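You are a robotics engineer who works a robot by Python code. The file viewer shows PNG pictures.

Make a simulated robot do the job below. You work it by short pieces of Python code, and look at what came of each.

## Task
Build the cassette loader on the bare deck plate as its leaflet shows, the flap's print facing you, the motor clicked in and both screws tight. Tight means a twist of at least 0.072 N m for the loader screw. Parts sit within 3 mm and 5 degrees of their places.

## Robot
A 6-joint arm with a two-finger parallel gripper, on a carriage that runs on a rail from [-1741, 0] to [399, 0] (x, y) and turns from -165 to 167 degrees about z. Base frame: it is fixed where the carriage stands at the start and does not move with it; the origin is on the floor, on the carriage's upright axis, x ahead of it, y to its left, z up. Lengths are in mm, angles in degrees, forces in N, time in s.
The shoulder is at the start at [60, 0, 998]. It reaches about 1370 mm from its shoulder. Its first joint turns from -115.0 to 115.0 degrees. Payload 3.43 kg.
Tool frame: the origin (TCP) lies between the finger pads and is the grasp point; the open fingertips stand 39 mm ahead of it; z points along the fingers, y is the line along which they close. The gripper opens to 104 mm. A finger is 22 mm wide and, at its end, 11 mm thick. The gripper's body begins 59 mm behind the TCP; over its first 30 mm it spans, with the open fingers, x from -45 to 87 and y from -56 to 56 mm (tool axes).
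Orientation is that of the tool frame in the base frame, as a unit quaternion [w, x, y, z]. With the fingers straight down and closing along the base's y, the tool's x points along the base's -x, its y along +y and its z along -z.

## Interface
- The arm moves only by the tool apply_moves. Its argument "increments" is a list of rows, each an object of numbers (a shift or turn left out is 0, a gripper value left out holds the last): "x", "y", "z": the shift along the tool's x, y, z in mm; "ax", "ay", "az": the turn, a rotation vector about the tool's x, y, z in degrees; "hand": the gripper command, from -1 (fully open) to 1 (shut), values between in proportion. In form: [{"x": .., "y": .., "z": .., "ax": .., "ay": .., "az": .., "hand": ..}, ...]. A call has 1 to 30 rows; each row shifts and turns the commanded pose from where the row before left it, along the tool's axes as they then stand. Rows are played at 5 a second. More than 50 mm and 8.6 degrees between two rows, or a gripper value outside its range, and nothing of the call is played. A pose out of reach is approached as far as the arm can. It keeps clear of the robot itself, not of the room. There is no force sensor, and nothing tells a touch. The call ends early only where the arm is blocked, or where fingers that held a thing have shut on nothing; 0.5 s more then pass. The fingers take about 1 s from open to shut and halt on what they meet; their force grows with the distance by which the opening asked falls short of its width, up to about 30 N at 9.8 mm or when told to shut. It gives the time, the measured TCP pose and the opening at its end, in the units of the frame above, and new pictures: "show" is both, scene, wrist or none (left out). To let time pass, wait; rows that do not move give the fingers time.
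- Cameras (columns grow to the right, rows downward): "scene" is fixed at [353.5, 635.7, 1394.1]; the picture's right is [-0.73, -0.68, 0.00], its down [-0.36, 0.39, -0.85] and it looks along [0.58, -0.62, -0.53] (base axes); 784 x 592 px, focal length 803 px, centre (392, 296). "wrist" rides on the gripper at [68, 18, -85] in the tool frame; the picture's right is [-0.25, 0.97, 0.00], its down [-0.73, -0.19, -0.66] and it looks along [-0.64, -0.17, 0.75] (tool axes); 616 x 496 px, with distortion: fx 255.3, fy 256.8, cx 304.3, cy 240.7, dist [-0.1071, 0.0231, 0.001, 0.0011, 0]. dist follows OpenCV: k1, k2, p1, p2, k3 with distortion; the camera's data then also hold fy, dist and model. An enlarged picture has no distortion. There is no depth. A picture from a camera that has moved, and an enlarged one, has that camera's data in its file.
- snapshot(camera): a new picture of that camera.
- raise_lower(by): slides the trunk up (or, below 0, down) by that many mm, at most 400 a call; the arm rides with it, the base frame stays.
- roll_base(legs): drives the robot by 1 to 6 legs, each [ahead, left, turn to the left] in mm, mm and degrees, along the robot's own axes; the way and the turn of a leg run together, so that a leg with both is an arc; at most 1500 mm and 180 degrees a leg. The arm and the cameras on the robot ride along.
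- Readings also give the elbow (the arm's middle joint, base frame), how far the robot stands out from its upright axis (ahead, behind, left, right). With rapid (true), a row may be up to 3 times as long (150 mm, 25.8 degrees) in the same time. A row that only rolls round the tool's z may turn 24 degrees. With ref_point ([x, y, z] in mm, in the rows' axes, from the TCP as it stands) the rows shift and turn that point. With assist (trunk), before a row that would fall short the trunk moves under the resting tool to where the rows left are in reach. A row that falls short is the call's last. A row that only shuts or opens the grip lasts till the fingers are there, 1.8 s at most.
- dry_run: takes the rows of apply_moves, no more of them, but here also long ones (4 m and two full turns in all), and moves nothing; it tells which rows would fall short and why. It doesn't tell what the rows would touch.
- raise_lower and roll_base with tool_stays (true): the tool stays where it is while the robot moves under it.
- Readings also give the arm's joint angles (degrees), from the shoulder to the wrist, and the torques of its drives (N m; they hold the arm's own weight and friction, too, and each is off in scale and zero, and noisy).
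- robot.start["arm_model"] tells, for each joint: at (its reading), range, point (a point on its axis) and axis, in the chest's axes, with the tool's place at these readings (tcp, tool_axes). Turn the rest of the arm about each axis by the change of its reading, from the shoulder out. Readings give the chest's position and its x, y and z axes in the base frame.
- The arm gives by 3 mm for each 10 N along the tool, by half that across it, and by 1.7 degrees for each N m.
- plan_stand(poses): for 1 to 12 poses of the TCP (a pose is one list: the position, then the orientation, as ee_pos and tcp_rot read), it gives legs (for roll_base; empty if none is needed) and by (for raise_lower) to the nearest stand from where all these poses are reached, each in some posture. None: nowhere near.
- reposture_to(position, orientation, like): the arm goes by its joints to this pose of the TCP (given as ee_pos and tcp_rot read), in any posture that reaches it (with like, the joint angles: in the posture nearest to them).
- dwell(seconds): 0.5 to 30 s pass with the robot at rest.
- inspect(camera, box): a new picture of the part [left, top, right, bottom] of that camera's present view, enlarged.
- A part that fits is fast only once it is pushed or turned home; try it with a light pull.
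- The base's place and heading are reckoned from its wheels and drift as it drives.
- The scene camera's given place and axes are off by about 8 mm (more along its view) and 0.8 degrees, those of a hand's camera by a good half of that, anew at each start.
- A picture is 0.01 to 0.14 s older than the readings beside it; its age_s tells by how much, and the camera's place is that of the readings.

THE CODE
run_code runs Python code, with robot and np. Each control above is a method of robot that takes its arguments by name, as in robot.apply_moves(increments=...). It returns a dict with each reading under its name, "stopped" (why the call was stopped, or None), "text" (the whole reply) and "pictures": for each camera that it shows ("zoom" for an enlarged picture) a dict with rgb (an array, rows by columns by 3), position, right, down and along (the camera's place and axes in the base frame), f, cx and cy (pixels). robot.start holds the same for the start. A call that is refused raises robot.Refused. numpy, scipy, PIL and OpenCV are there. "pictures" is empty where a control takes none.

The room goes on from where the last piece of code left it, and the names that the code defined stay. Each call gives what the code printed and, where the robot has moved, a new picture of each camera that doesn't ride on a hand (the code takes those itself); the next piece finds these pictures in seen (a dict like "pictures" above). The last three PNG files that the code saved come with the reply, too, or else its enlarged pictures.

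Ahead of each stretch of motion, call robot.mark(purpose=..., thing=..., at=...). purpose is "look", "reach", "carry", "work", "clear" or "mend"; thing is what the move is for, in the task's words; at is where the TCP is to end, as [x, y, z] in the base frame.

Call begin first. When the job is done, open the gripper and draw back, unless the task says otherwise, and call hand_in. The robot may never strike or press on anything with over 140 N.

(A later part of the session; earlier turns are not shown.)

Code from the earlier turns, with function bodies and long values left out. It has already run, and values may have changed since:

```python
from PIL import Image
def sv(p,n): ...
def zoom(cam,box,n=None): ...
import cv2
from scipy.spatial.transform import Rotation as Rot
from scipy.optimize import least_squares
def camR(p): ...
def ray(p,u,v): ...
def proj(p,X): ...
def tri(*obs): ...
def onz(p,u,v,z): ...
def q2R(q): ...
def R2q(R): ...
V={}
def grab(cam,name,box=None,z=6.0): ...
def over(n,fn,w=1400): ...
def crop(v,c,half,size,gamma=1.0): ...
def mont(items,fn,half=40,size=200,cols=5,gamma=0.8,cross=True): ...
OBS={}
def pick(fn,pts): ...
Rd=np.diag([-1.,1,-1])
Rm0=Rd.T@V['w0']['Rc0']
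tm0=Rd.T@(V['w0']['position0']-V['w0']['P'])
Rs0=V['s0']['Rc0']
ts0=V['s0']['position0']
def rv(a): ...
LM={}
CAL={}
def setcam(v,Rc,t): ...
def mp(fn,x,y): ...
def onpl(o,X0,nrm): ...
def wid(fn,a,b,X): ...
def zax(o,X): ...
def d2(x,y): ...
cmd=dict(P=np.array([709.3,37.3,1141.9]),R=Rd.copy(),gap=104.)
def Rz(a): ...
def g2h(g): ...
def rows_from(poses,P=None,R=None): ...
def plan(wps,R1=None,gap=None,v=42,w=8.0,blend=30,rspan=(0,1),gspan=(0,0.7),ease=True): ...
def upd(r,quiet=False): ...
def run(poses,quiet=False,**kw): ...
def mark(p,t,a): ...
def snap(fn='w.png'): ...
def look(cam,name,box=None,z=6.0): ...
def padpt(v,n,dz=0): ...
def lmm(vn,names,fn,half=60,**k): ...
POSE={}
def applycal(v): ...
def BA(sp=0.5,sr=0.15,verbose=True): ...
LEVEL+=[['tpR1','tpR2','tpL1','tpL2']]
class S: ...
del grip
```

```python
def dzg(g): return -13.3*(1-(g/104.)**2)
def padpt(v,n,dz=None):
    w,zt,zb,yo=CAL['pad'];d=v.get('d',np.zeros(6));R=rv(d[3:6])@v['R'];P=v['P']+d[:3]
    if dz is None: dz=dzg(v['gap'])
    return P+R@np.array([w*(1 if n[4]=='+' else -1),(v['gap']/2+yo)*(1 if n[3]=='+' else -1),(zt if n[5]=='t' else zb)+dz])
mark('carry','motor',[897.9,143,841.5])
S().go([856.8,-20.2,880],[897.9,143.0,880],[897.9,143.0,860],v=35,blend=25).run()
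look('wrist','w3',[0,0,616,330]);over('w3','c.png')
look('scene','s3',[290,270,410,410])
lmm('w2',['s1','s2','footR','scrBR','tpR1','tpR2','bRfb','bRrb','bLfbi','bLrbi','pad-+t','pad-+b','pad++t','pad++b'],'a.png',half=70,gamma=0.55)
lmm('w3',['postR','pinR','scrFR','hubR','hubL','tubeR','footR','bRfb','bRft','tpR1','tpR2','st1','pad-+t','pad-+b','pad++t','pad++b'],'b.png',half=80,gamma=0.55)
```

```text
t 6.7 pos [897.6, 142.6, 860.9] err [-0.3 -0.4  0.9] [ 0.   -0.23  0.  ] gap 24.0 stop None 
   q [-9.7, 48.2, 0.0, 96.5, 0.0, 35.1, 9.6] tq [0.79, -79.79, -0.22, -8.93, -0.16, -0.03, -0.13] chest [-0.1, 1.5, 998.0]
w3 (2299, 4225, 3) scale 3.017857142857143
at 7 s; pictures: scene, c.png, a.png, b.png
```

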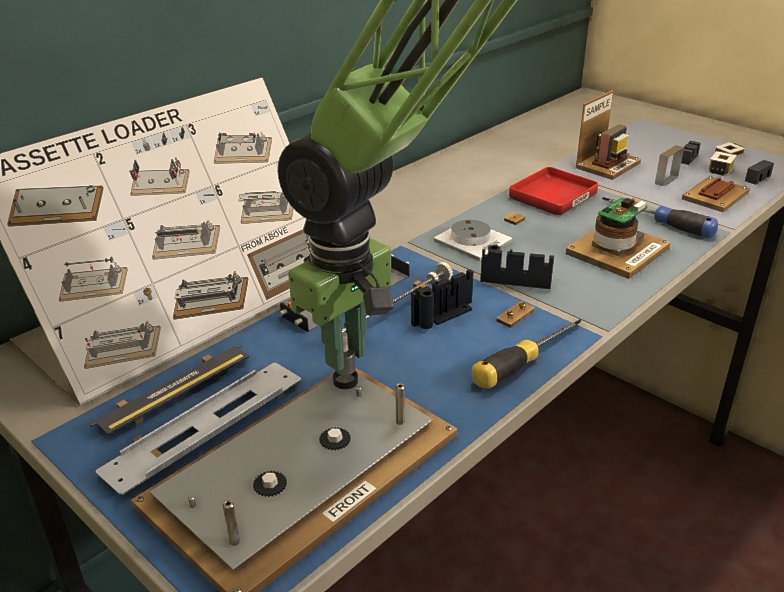

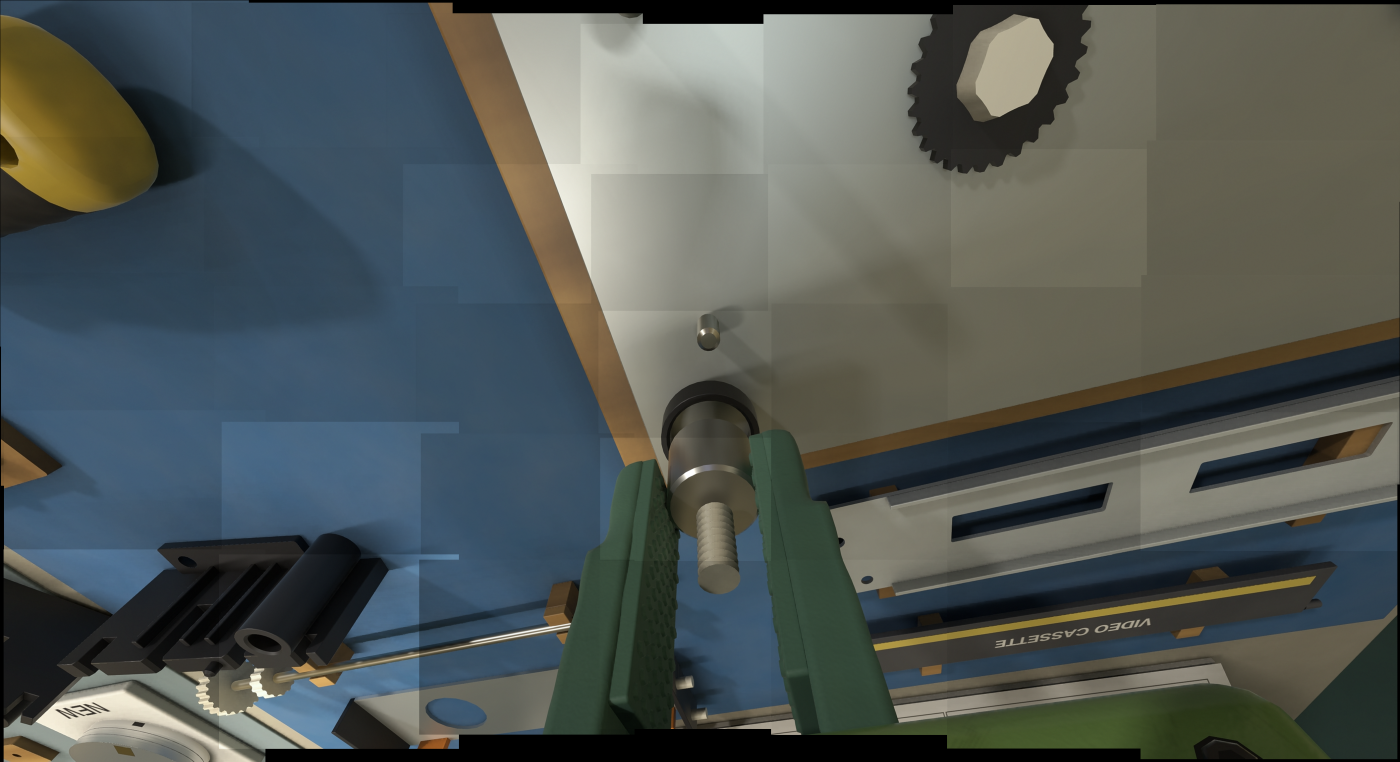

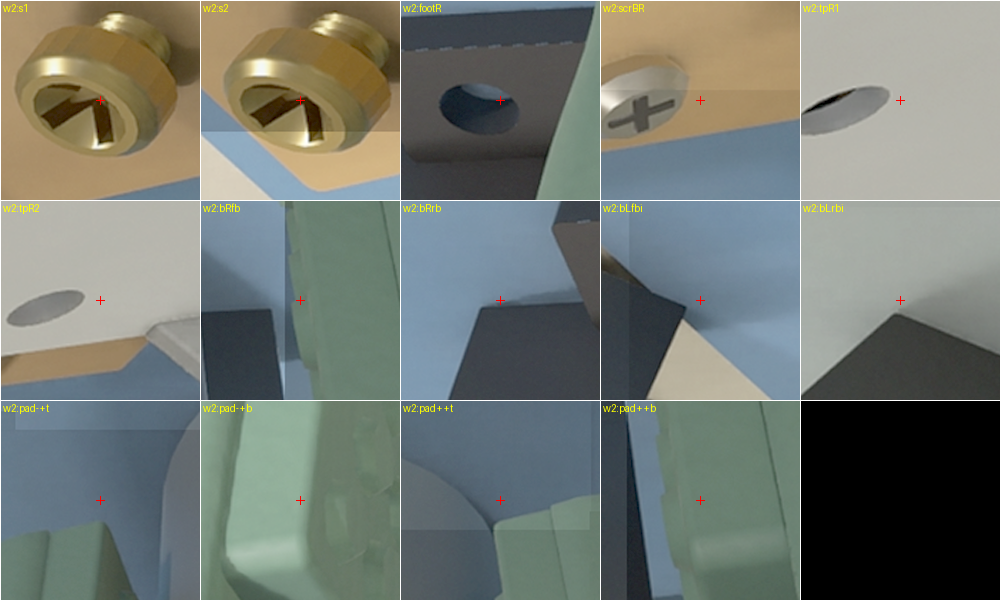

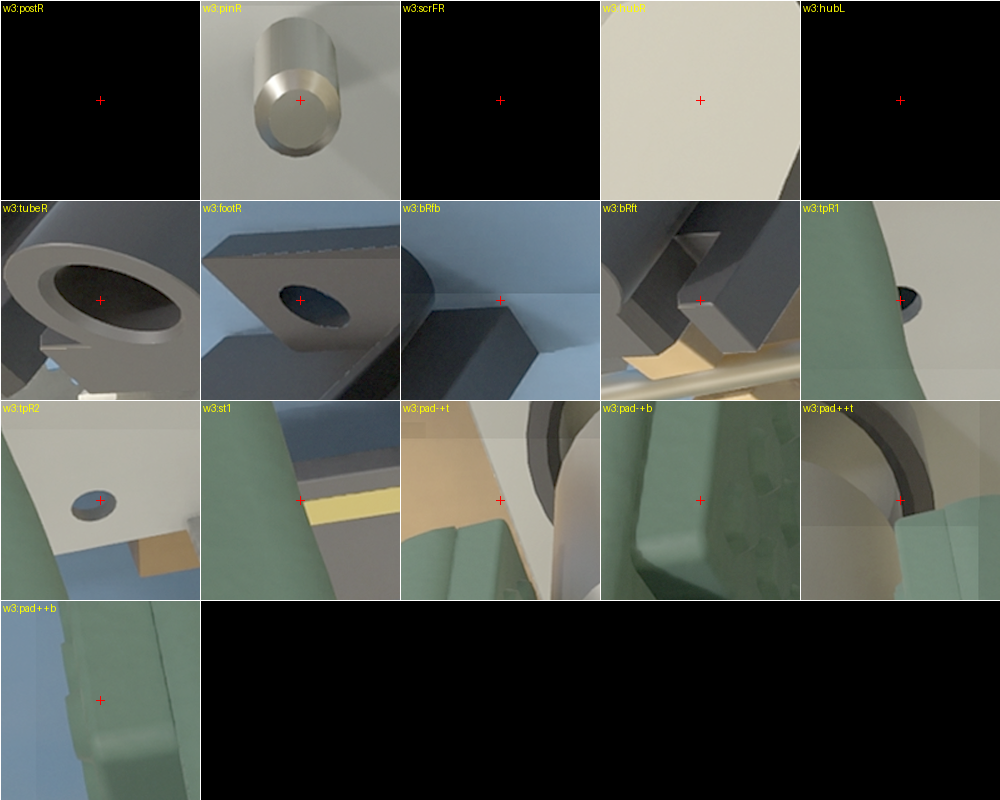

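```python
pick('a.png',[(82,114),(286,112),(479,109),(641,114),(842,111),(46,308),(272,309),(481,308),(687,308),(897,313),(106,520),(302,563),(493,524),(694,555)])
pick('b.png',[(298,119),(113,303),(315,306),(507,307),(711,304),(94,506),(503,517),(702,555),(894,521),(95,748)])
mont([('w3','hubR',proj(V['w3'],LM['hubR']),200)]+[(vn,n,proj(V[vn],padpt(V[vn],n,-14.5))) for vn in('s2','s3') for n in ['pad-+t','pad-+b','pad++t']],'c.png',half=40,size=250,cols=4,gamma=0.6)
```

```text
at 7 s; pictures: c.png
```

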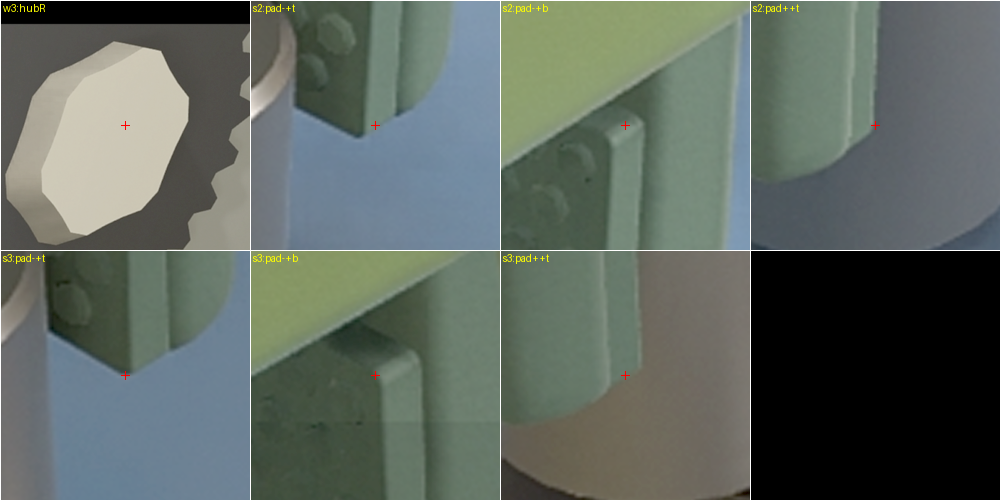

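```python
pick('c.png',[(115,142),(363,140),(609,129),(875,129),(129,377),(382,371),(642,367)])
BA()
def circ(c,r,n=(0,0,1),a0=0,a1=360,k=60):
    n=np.array(n,float);n/=np.linalg.norm(n)
    e1=np.array([1.,0,0]) if abs(n[0])<0.9 else np.array([0,1.,0]);e1=e1-n*(e1@n);e1/=np.linalg.norm(e1);e2=np.cross(n,e1)
    t=np.radians(np.linspace(a0,a1,k));return np.array(c)+r*(np.outer(np.cos(t),e1)+np.outer(np.sin(t),e2))
def ov(items,polys,fn,size=600,cols=2,gamma=0.6):
    its=[]
    for vn,X,hmm in items:
        v=V[vn];dep=(np.array(X)-v['position'])@v['along'];its.append((vn,'',proj(v,np.array(X,float)),hmm*v['f']/dep))
    mont(its,fn,size=size,cols=cols,gamma=gamma,cross=False);im=np.array(Image.open(fn))
    cs=[(255,0,0),(0,255,0),(0,255,255),(255,0,255)]
    for i,(vn,_,c,h) in enumerate(its):
        x,y=(i%cols)*size,(i//cols)*size;t=im[y:y+size,x:x+size].copy()
        for j,g in enumerate(polys):
            for pl in g:
                pl=np.atleast_2d(pl);q=(proj(V[vn],pl)-c)*size/(2*h)+size/2-0.5
                if np.abs(q).max()>1e5: continue
                if len(pl)==1: cv2.drawMarker(t,tuple(np.round(q[0]).astype(int).tolist()),cs[j%4],cv2.MARKER_CROSS,9)
                else: cv2.polylines(t,[np.round(q*16).astype(np.int32)],False,cs[j%4],1,cv2.LINE_AA,4)
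        im[y:y+size,x:x+size]=t
    Image.fromarray(im).save(fn)
def tp(vn):
    v=V[vn];d=v.get('d',np.zeros(6));return v['P']+d[:3],rv(d[3:6])@v['R']
P,R=tp('w3');P2,R2=tp('w2');hb=P2[2]-LM['bRfb'][2]
mot=[circ(P+R@[0,0,hb],12.05,R[:,2]),circ(P+R@[0,0,hb-24.4],11,R[:,2]),circ(P+R@[0,0,hb-50.1],4.65,R[:,2])]
print('motor base',P+R@[0,0,hb],'ring',LM['ring'])
ov([('w3',LM['ring']+[0,0,28],28),('s3',LM['ring']+[0,0,22],35)],[mot,[circ(LM['ring'],14.7),circ(LM['ring']-[0,0,9],14.7)]],'a.png',size=700)
```

```text
res w0 pad+-t [-0.42 -5.5 ]
cost 47.036110447303194 n 192
scene [-9.22  5.71  7.9   1.    0.14  0.3 ] [1.37 1.27 1.23 0.04 0.06 0.09]
wrist [ 6.67 -4.29 -2.22  0.19 -0.27  0.74] [0.25 0.14 0.53 0.05 0.08 0.07]
pad [ 10.64  39.03 -30.24   0.34]
0 [ 0.14 -0.16 -0.15 -0.02 -0.08 -0.04  0.    0.2 ] gap 104.2 vs cmd [ 0.14 -0.16 -0.15] [-0.02 -0.08 -0.04]
1 [  0.79  -0.89  -0.28  -0.06  -0.01  -0.02 -10.88   0.72] gap 44.4 vs cmd [ 0.29 -0.19 -0.78] [ 0.06 -0.24 -0.02]
2 [ -0.51   1.77   0.2    0.04   0.06  -0.01 -14.97  -0.37] gap 24.0 vs cmd [-0.51  0.57  0.7 ] [ 0.04 -0.17 -0.01]
3 [ -0.3   -0.06   0.2   -0.02   0.03  -0.05 -14.96  -0.33] gap 24.0 vs cmd [-0.6  -0.46  1.1 ] [-0.02 -0.2  -0.05]
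bLfbi [ 939.91 -167.75  782.83] [0.89 0.95 0.96]
bLfti [ 939.8  -167.88  834.35] [1.45 1.61 1.38]
bLrbi [ 852.33 -219.09  783.07] [0.64 0.95 0.83]
bLrt [ 855.93 -225.32  834.85] [0.76 1.38 1.01]
bLrti [ 852.04 -218.67  834.82] [0.74 1.35 1.01]
bRfb [933.11 -16.43 783.3 ] [0.47 0.43 0.63]
bRft [933.17 -16.62 834.69] [0.45 0.43 0.6 ]
bRrb [ 913.66 -115.85  783.29] [0.53 0.55 0.64]
bRrt [ 913.4  -115.67  834.69] [0.54 0.56 0.6 ]
footR [910.46 -95.15 787.05] [0.52 0.53 0.67]
hubL [836.1  308.95 813.03] [0.59 0.54 0.6 ]
hubR [835.71 219.23 813.03] [0.46 0.44 0.59]
pinL [870.21 378.62 814.81] [0.69 0.64 0.6 ]
pinR [869.63 149.27 814.8 ] [0.41 0.38 0.59]
postL [804.29 377.67 853.98] [0.66 0.62 0.58]
postR [803.86 150.46 854.01] [0.42 0.4  0.59]
ring [899.03 142.53 811.86] [0.53 0.44 0.68]
s1 [ 848.8  -115.48  797.09] [0.48 0.53 0.68]
s2 [ 848.61 -143.5   797.09] [0.51 0.59 0.68]
sa1 [ 985.04 -611.05  796.13] [2.1  3.49 1.98]
sa2 [ 984.46 -700.44  796.13] [2.18 3.85 1.98]
scrBL [922.79 406.53 797.24] [0.77 0.69 0.61]
scrBR [922.39 115.28 797.22] [0.46 0.4  0.6 ]
scrFL [763.56 406.81 797.21] [0.7  0.68 0.61]
scrFR [762.76 115.72 797.22] [0.41 0.41 0.6 ]
st1 [1037.41  187.88  795.52] [0.64 0.55 0.67]
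st2 [1041.67  187.84  795.94] [0.78 0.59 0.77]
t1 [ 781.54 -622.11  795.26] [1.29 2.25 1.26]
t2 [ 843.41 -622.47  795.26] [1.36 2.25 1.26]
t3 [ 781.4  -711.79  795.26] [1.41 2.5  1.26]
tpL1 [962.81 405.32 793.93] [0.79 0.71 0.64]
tpL2 [987.99 395.98 793.91] [0.81 0.71 0.64]
tpR1 [968.22 178.09 793.92] [0.53 0.47 0.63]
tpR2 [992.83 188.58 793.9 ] [0.57 0.49 0.63]
tubeL [ 934.78 -189.68  833.07] [2.36 2.97 2.28]
tubeR [924.2  -30.93 834.68] [0.45 0.43 0.6 ]
vh1 [ 885.9  -325.7   797.33] [0.78 1.01 0.79]
vh2 [ 790.3  -325.46  797.33] [0.76 0.98 0.79]
vh3 [ 789.89 -435.89  797.33] [0.91 1.19 0.8 ]
worm [857.43 -20.72 833.4 ] [0.42 0.4  0.65]
motor base [897.43 142.53 821.69] ring [899.03 142.53 811.86]
at 7 s; pictures: a.png
```

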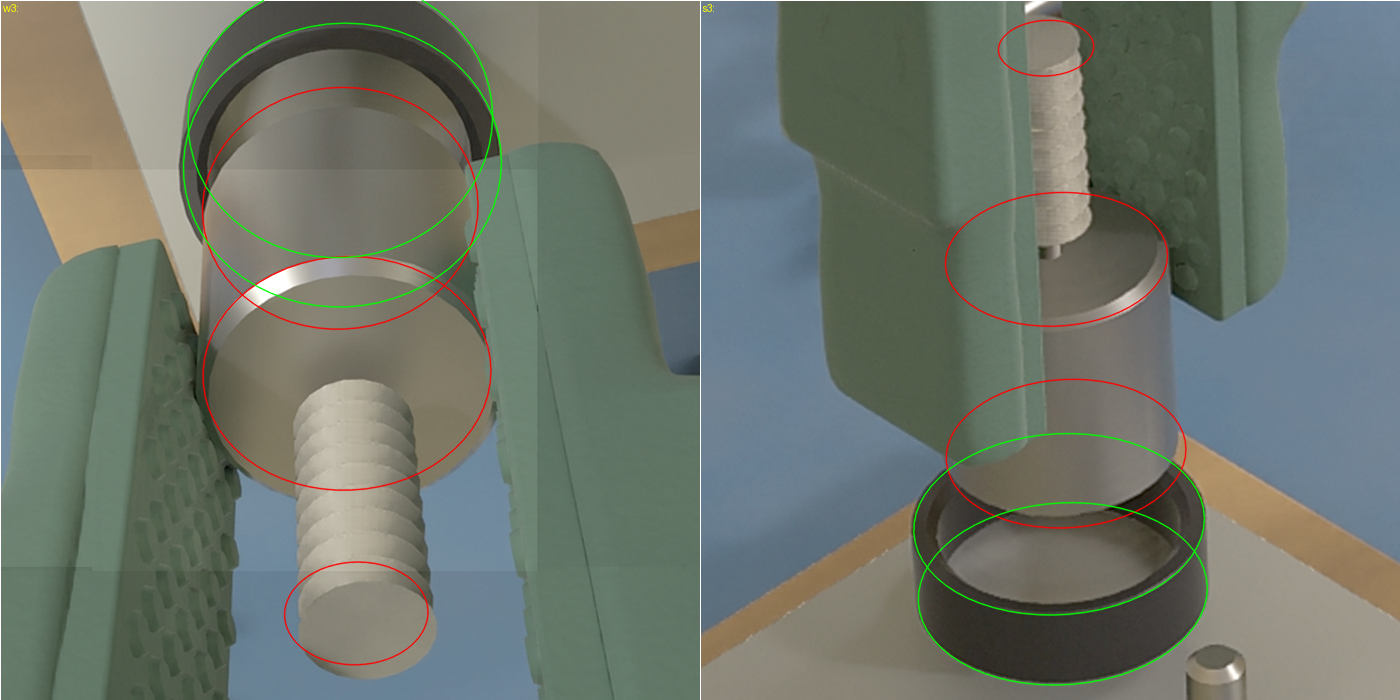

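```python
def dzg(g): return -0.186*(104-g)
def tipz(g): return 39+dzg(g)
print(onz(*mp('a.png',369,630),821.7+50.1),onz(*mp('a.png',352,386),821.7+24.4))
zT=783.3;zD=802.8
S().go([898.4,142.9,852],[898.4,142.9,840.5],v=5,blend=3).run()
mark('work','motor',[898.4,142.9,836])
S().go([898.4,142.9,836],v=2.5).run()
look('wrist','w4',[230,120,400,300]);look('scene','s4',[290,310,410,405])
c=np.r_[LM['ring'][:2],zD]
mot=[circ(c+[0,0,24.4],11),circ(c+[0,0,50.1],4.65)]
ov([('w4',LM['ring']+[0,0,15],28),('s4',LM['ring']+[0,0,15],35)],[mot,[circ(LM['ring'],14.7)]],'a.png',size=700)
```

```text
[898.87 143.04 871.8 ] [898.05 142.81 846.1 ]
t 8.1 pos [899.6, 142.9, 841.7] err [1.2 0.  1.2] [ 0.34 -0.34  0.  ] gap 24.0 stop None 
   q [-9.6, 49.4, 0.0, 96.7, 0.5, 33.6, 9.2] tq [0.59, -77.21, -1.3, -7.37, -0.57, 0.32, 0.0] chest [-0.2, 1.4, 998.1]
t 9.0 pos [899.6, 143.0, 841.7] err [1.2 0.1 5.7] [ 0.23 -0.23  0.  ] gap 24.0 stop None 
   q [-9.6, 49.4, 0.0, 96.6, 0.4, 33.7, 9.3] tq [0.38, -69.04, -1.41, -6.5, -0.19, -0.25, -0.1] chest [-0.4, 1.4, 998.2]
at 9 s; pictures: scene, a.png
```

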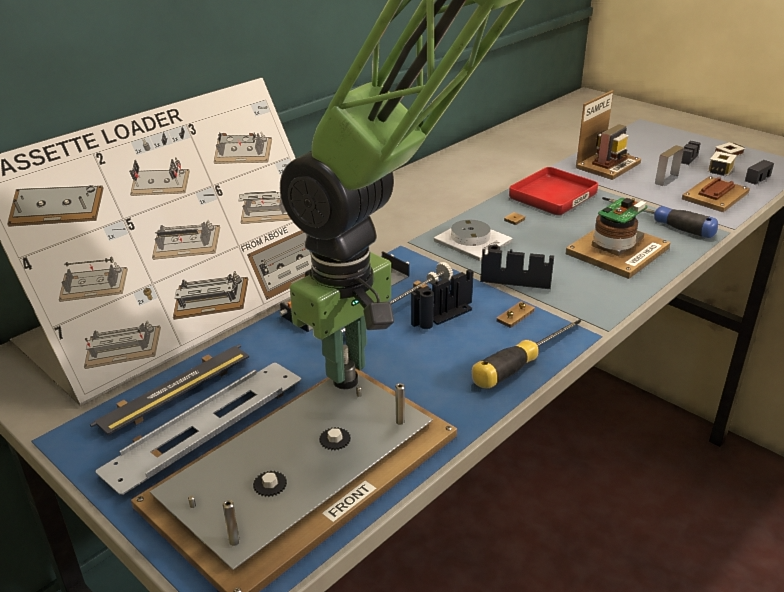

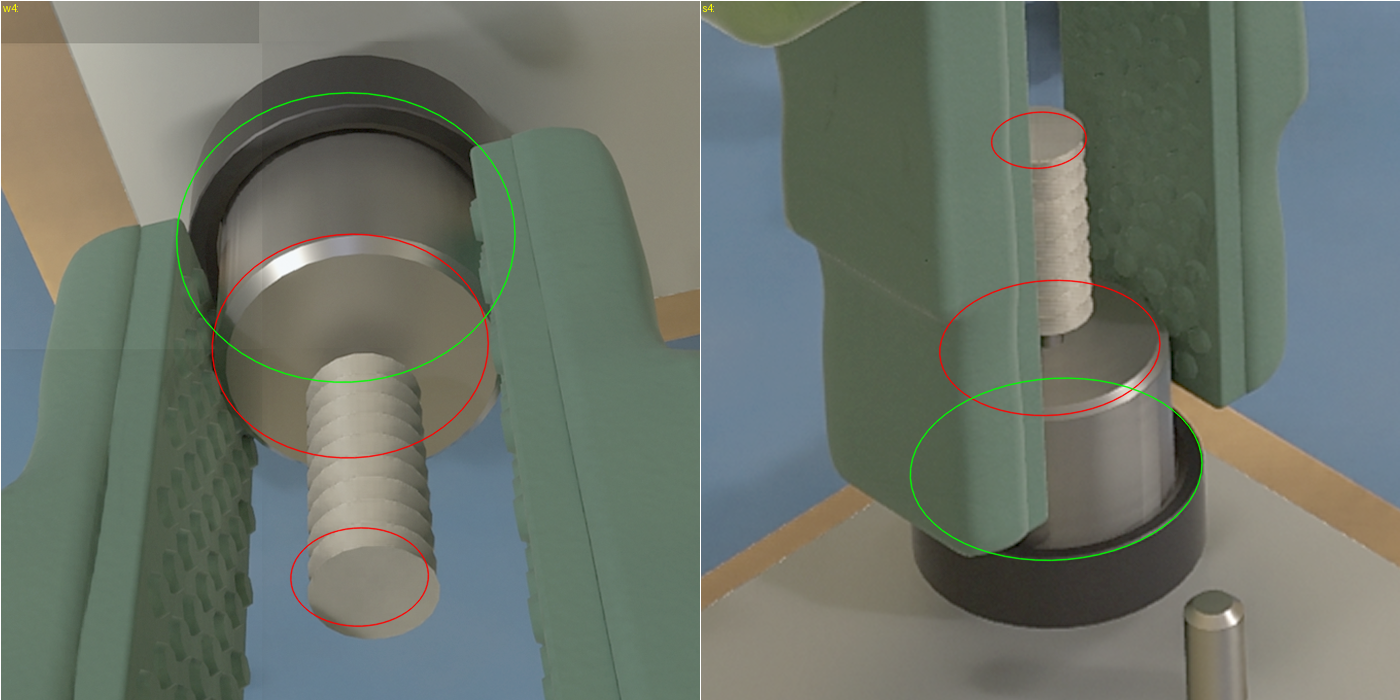

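```python
mont([('s4','worm',proj(V['s4'],c+[0,0,50.1]),50),('s0','worm',OBS[('s0','worm')],50),('s0','base',proj(V['s0'],np.r_[LM['worm'][:2],zT]),80),('s0','ring',proj(V['s0'],c+[0,0,4]),100)]+[(vn,'w',proj(V[vn],tp(vn)[0]+tp(vn)[1]@[-1.3,0.4,-10.7]),100) for vn in('w3','w4')],'b.png',size=400,cols=3,gamma=0.7)
b0=np.r_[LM['worm'][:2],zT]
ov([('s0',b0+[0,0,22],28),('s0',c+[-10,0,5],28)],[[circ(b0,12.05),circ(b0+[0,0,24.4],11),circ(b0+[0,0,50.1],4.65)],[circ(c,14.8),circ(c,12.4),circ(c+[0,0,9.05],14.8),circ(np.r_[LM['pinR'][:2],zD],3.03)]],'a.png',size=700)
for i in range(3):
    r=robot.snapshot(camera='scene');print({k:v for k,v in r.items() if k!='pictures'})
```

```text
{'stopped': None, 'text': 'taken', 'taken': ''}
{'stopped': None, 'text': 'taken', 'taken': ''}
{'stopped': None, 'text': 'taken', 'taken': ''}
at 9 s; pictures: b.png, a.png
```

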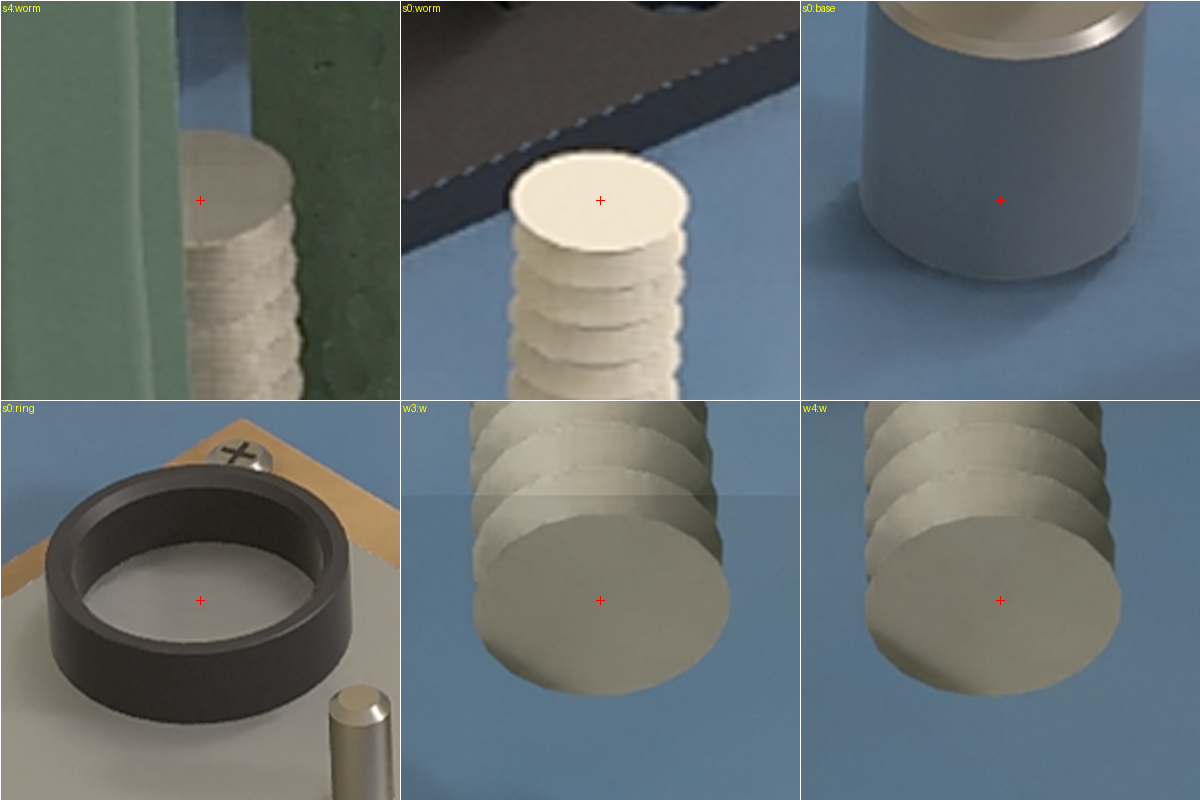

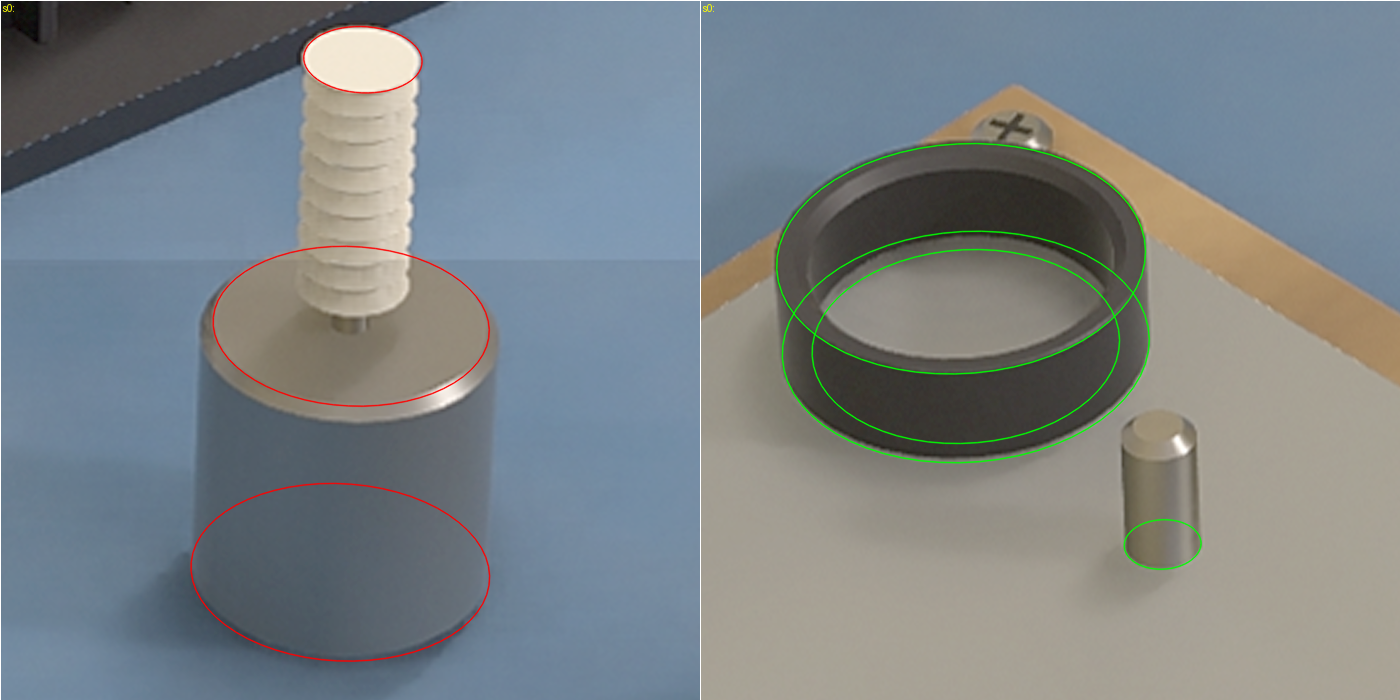

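```python
mark('work','motor',[898.4,142.9,843.3])
S().go([898.4,142.9,832.5],v=2.5).run()
look('scene','s5',[290,310,410,405])
S().go([898.4,142.9,843.3],v=4).run()
look('wrist','w6',[260,170,360,260]);look('scene','s6',[290,310,410,405])
mont([(vn,'worm',proj(V[vn],c+[0,0,50.1]),50) for vn in('s4','s5','s6')]+[(vn,'w',proj(V[vn],tp(vn)[0]+tp(vn)[1]@[-1.3,0.4,-10.7]),100) for vn in('w4','w6')],'b.png',size=400,cols=3,gamma=0.7)
```

```text
t 9.8 pos [899.6, 143.0, 841.6] err [1.2 0.1 9.1] [ 0.23 -0.34  0.  ] gap 24.0 stop None 
   q [-9.6, 49.5, 0.0, 96.6, 0.3, 33.7, 9.4] tq [3.46, -58.71, -1.78, -5.56, -0.64, -1.13, 0.07] chest [-0.4, -0.1, 998.8]
t 10.9 pos [899.6, 143.0, 841.7] err [ 1.2  0.1 -1.6] [ 0.23 -0.34  0.11] gap 24.0 stop None 
   q [-9.6, 49.3, 0.0, 96.8, 0.3, 33.6, 9.4] tq [3.43, -84.49, -1.14, -8.15, -0.51, 1.2, 0.05] chest [-0.5, 0.1, 997.2]
at 11 s; pictures: scene, b.png
```

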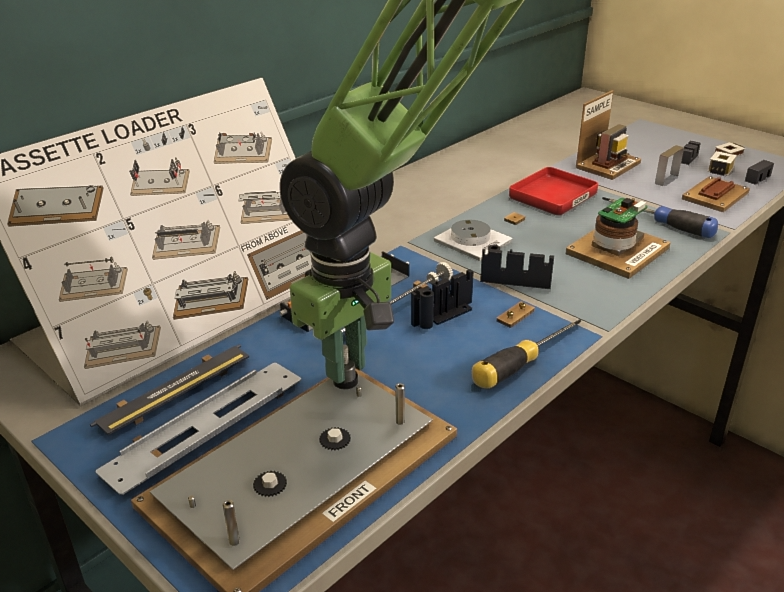

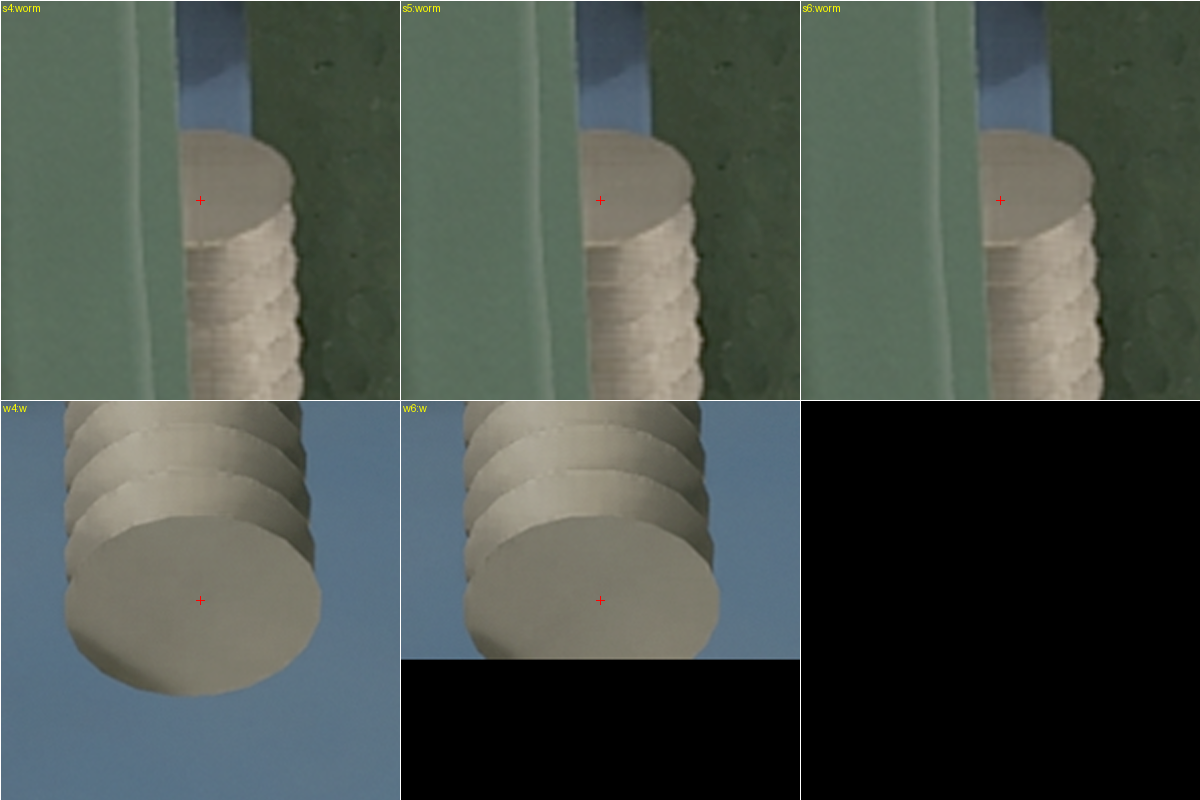

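```python
yawR=-101.15
G=np.r_[LM['tubeR'][:2],0]+Rz(yawR)@[32.6,8.3,0];G[2]=834.6;print(G)
mark('clear','motor',[898.4,142.9,890])
S().grip(34).run(quiet=True)
mark('reach','right side bracket',G)
S().go([898.4,142.9,905],[G[0],G[1],900],G,R1=Rz(yawR)@Rd,rspan=(0.15,0.83),blend=25,v=35).wait().grip(0).run()
look('wrist','w7',[0,0,616,330]);over('w7','a.png')
look('scene','s7',[385,240,510,335]);over('s7','b.png',784)
```

```text
[926.04 -64.52 834.6 ]
t 16.2 pos [924.3, -65.4, 832.9] err [-1.74 -0.88 -1.7 ] [ 0.23 -0.1  -0.13] gap 12.0 stop None 
   q [4.3, 50.8, 0.0, 93.9, 0.3, 35.1, 96.7] tq [0.48, -83.06, -1.4, -9.69, -0.02, 0.02, -0.11] chest [-0.7, -0.0, 997.5]
w7 (2299, 4225, 3) scale 3.017857142857143
s7 (591, 783, 3) scale 0.9987244897959184
at 16 s; pictures: scene, a.png, b.png
```

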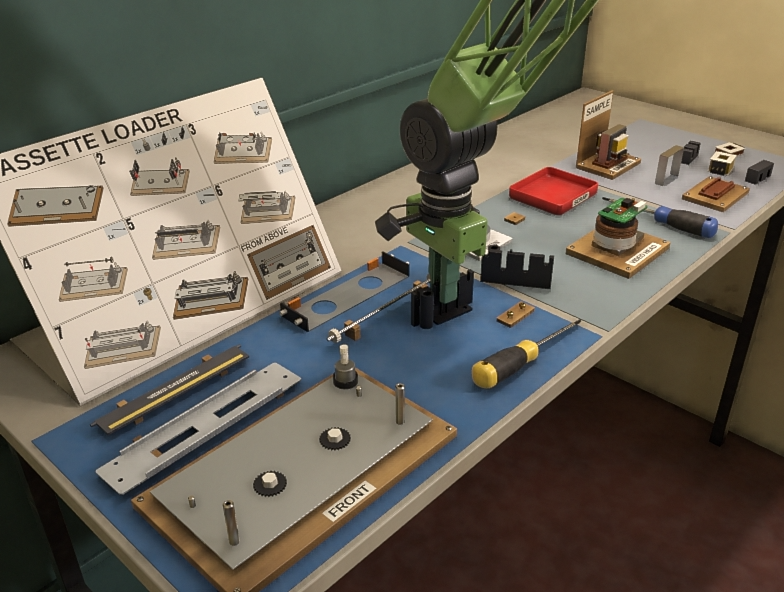

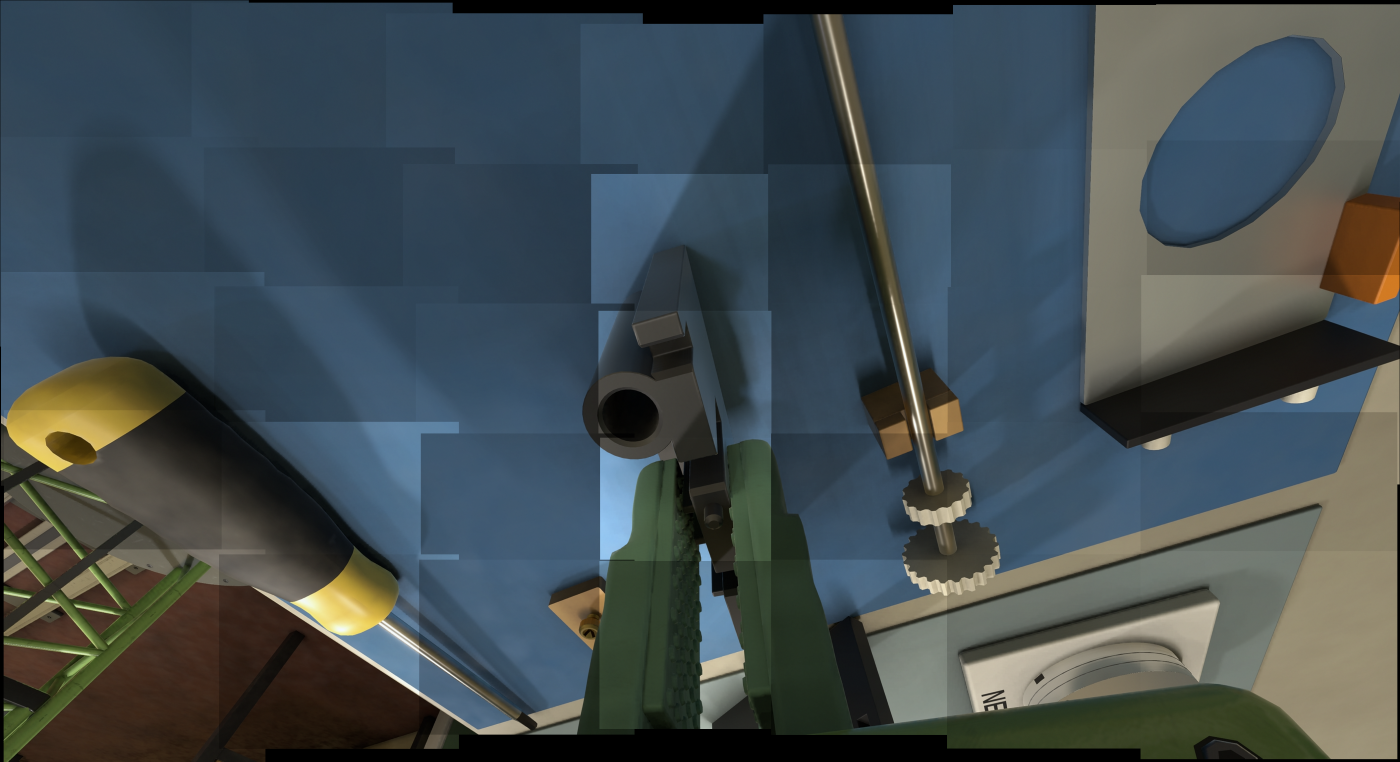

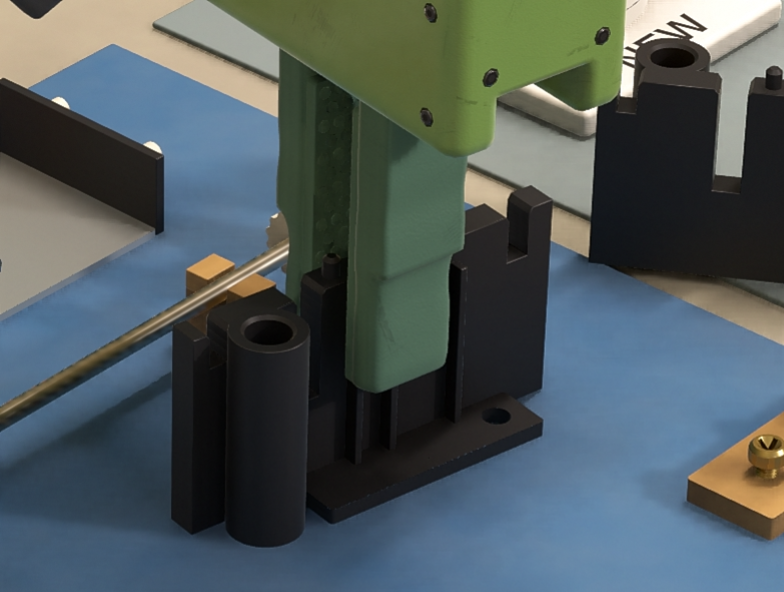

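```python
for n in ['bRfb','bRft','bRrb','bRrt','footR']: print(n,Rz(yawR).T@(LM[n]-LM['tubeR']))
yawD=-0.12
print('pin',Rz(yawD).T@(LM['pinR']-LM['postR']))
H=LM['postR']+Rz(yawD)@[32.9,8.2,0];H[2]=911.5
mark('carry','right side bracket',[H[0],H[1],854])
S().go([G[0],G[1],928],[H[0],H[1],928],H,R1=Rz(yawD)@Rd,rspan=(0.17,0.92),blend=30,v=35).run()
look('wrist','w8',[0,0,616,330]);over('w8','a.png')
look('scene','s8',[320,280,440,430]);over('s8','b.png',784)
```

```text
bRfb [-15.94   5.94 -51.39]
bRft [-15.77   6.04   0.01]
bRrb [ 85.36   6.08 -51.39]
bRrt [85.23  5.79  0.01]
footR [ 65.66  -1.06 -47.63]
pin [ 65.78  -1.05 -39.22]
t 20.1 pos [835.8, 158.1, 912.3] err [-0.97 -0.49  0.8 ] [0.   0.   0.12] gap 12.0 stop None 
   q [-11.5, 41.9, 0.0, 103.9, 0.0, 34.2, 11.5] tq [0.16, -74.04, -1.74, -8.96, 0.1, -0.08, -0.11] chest [-0.8, -0.0, 997.6]
w8 (2299, 4225, 3) scale 3.017857142857143
s8 (899, 784, 3) scale 1.0
at 20 s; pictures: scene, a.png, b.png
```

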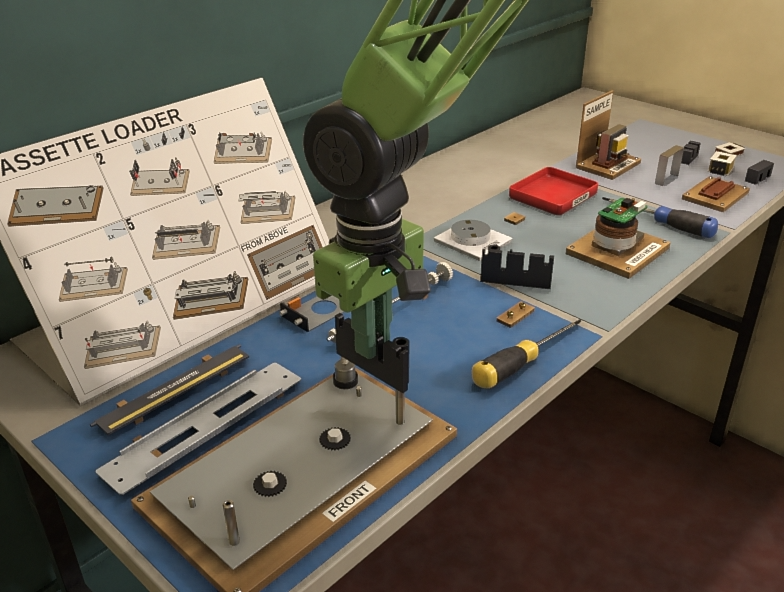

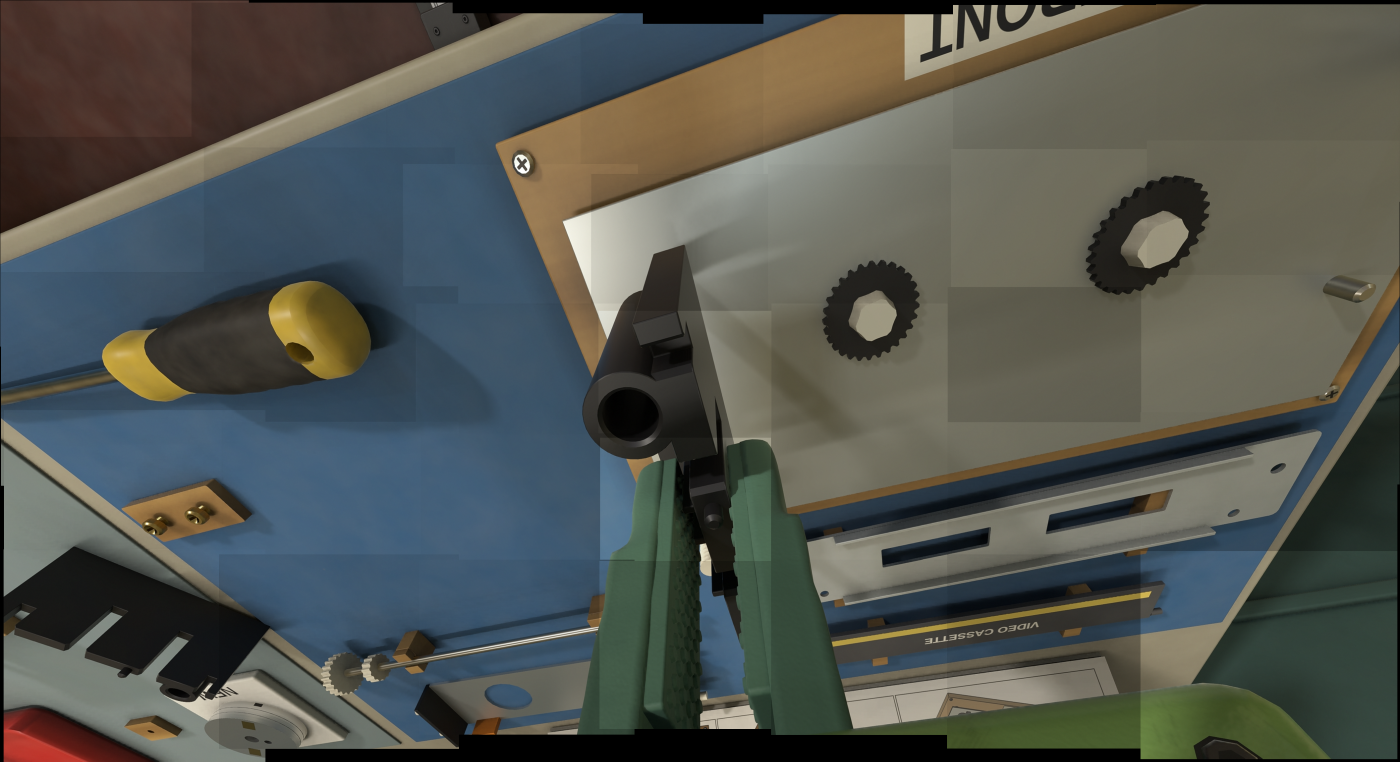

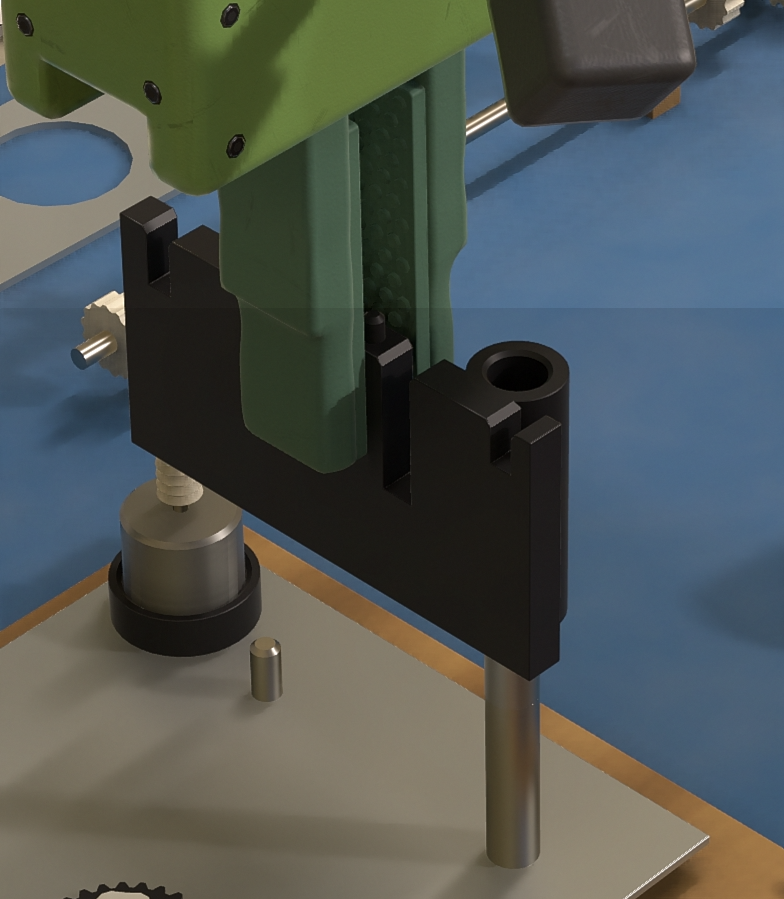

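```python
lmm('w8',['scrFR','hubR','hubL','pinL','scrBL','tpL1','tpL2','tpR2','s1','s2','bLfbi','bLrbi','tubeL'],'a.png',half=110,size=250,cols=5,gamma=0.6)
BM={'tube':(0,0,51.3),'fbo':(-15.9,6,0),'fbi':(-15.9,14.1,0),'fto':(-15.9,6,51.3),'fti':(-15.9,14.1,51.3),'rbo':(85.3,6,0),'rbi':(85.3,14.1,0),'rto':(85.3,6,51.3),'rti':(85.3,14.1,51.3),'pin':(24.7,10.05,56.4),'foot':(65.7,-1.05,3.9)}
def bw(n,O,R,sg=1): return O+R@(np.array(BM[n])*[1,sg,1])
O=np.r_[LM['postR'][:2],861];R=Rz(yawD)
mont([('w8',n,proj(V['w8'],bw(n,O,R)),170 if n=='tube' else 70) for n in ['tube','fbo','fbi','fto','fti']]+[('s8',n,proj(V['s8'],bw(n,O,R)),65 if n=='tube' else 30) for n in ['tube','fbo','fbi','fto','fti','rbi','rti','rto','pin']],'b.png',size=250,cols=5,gamma=0.5)
```

```text
at 20 s; pictures: a.png, b.png
```

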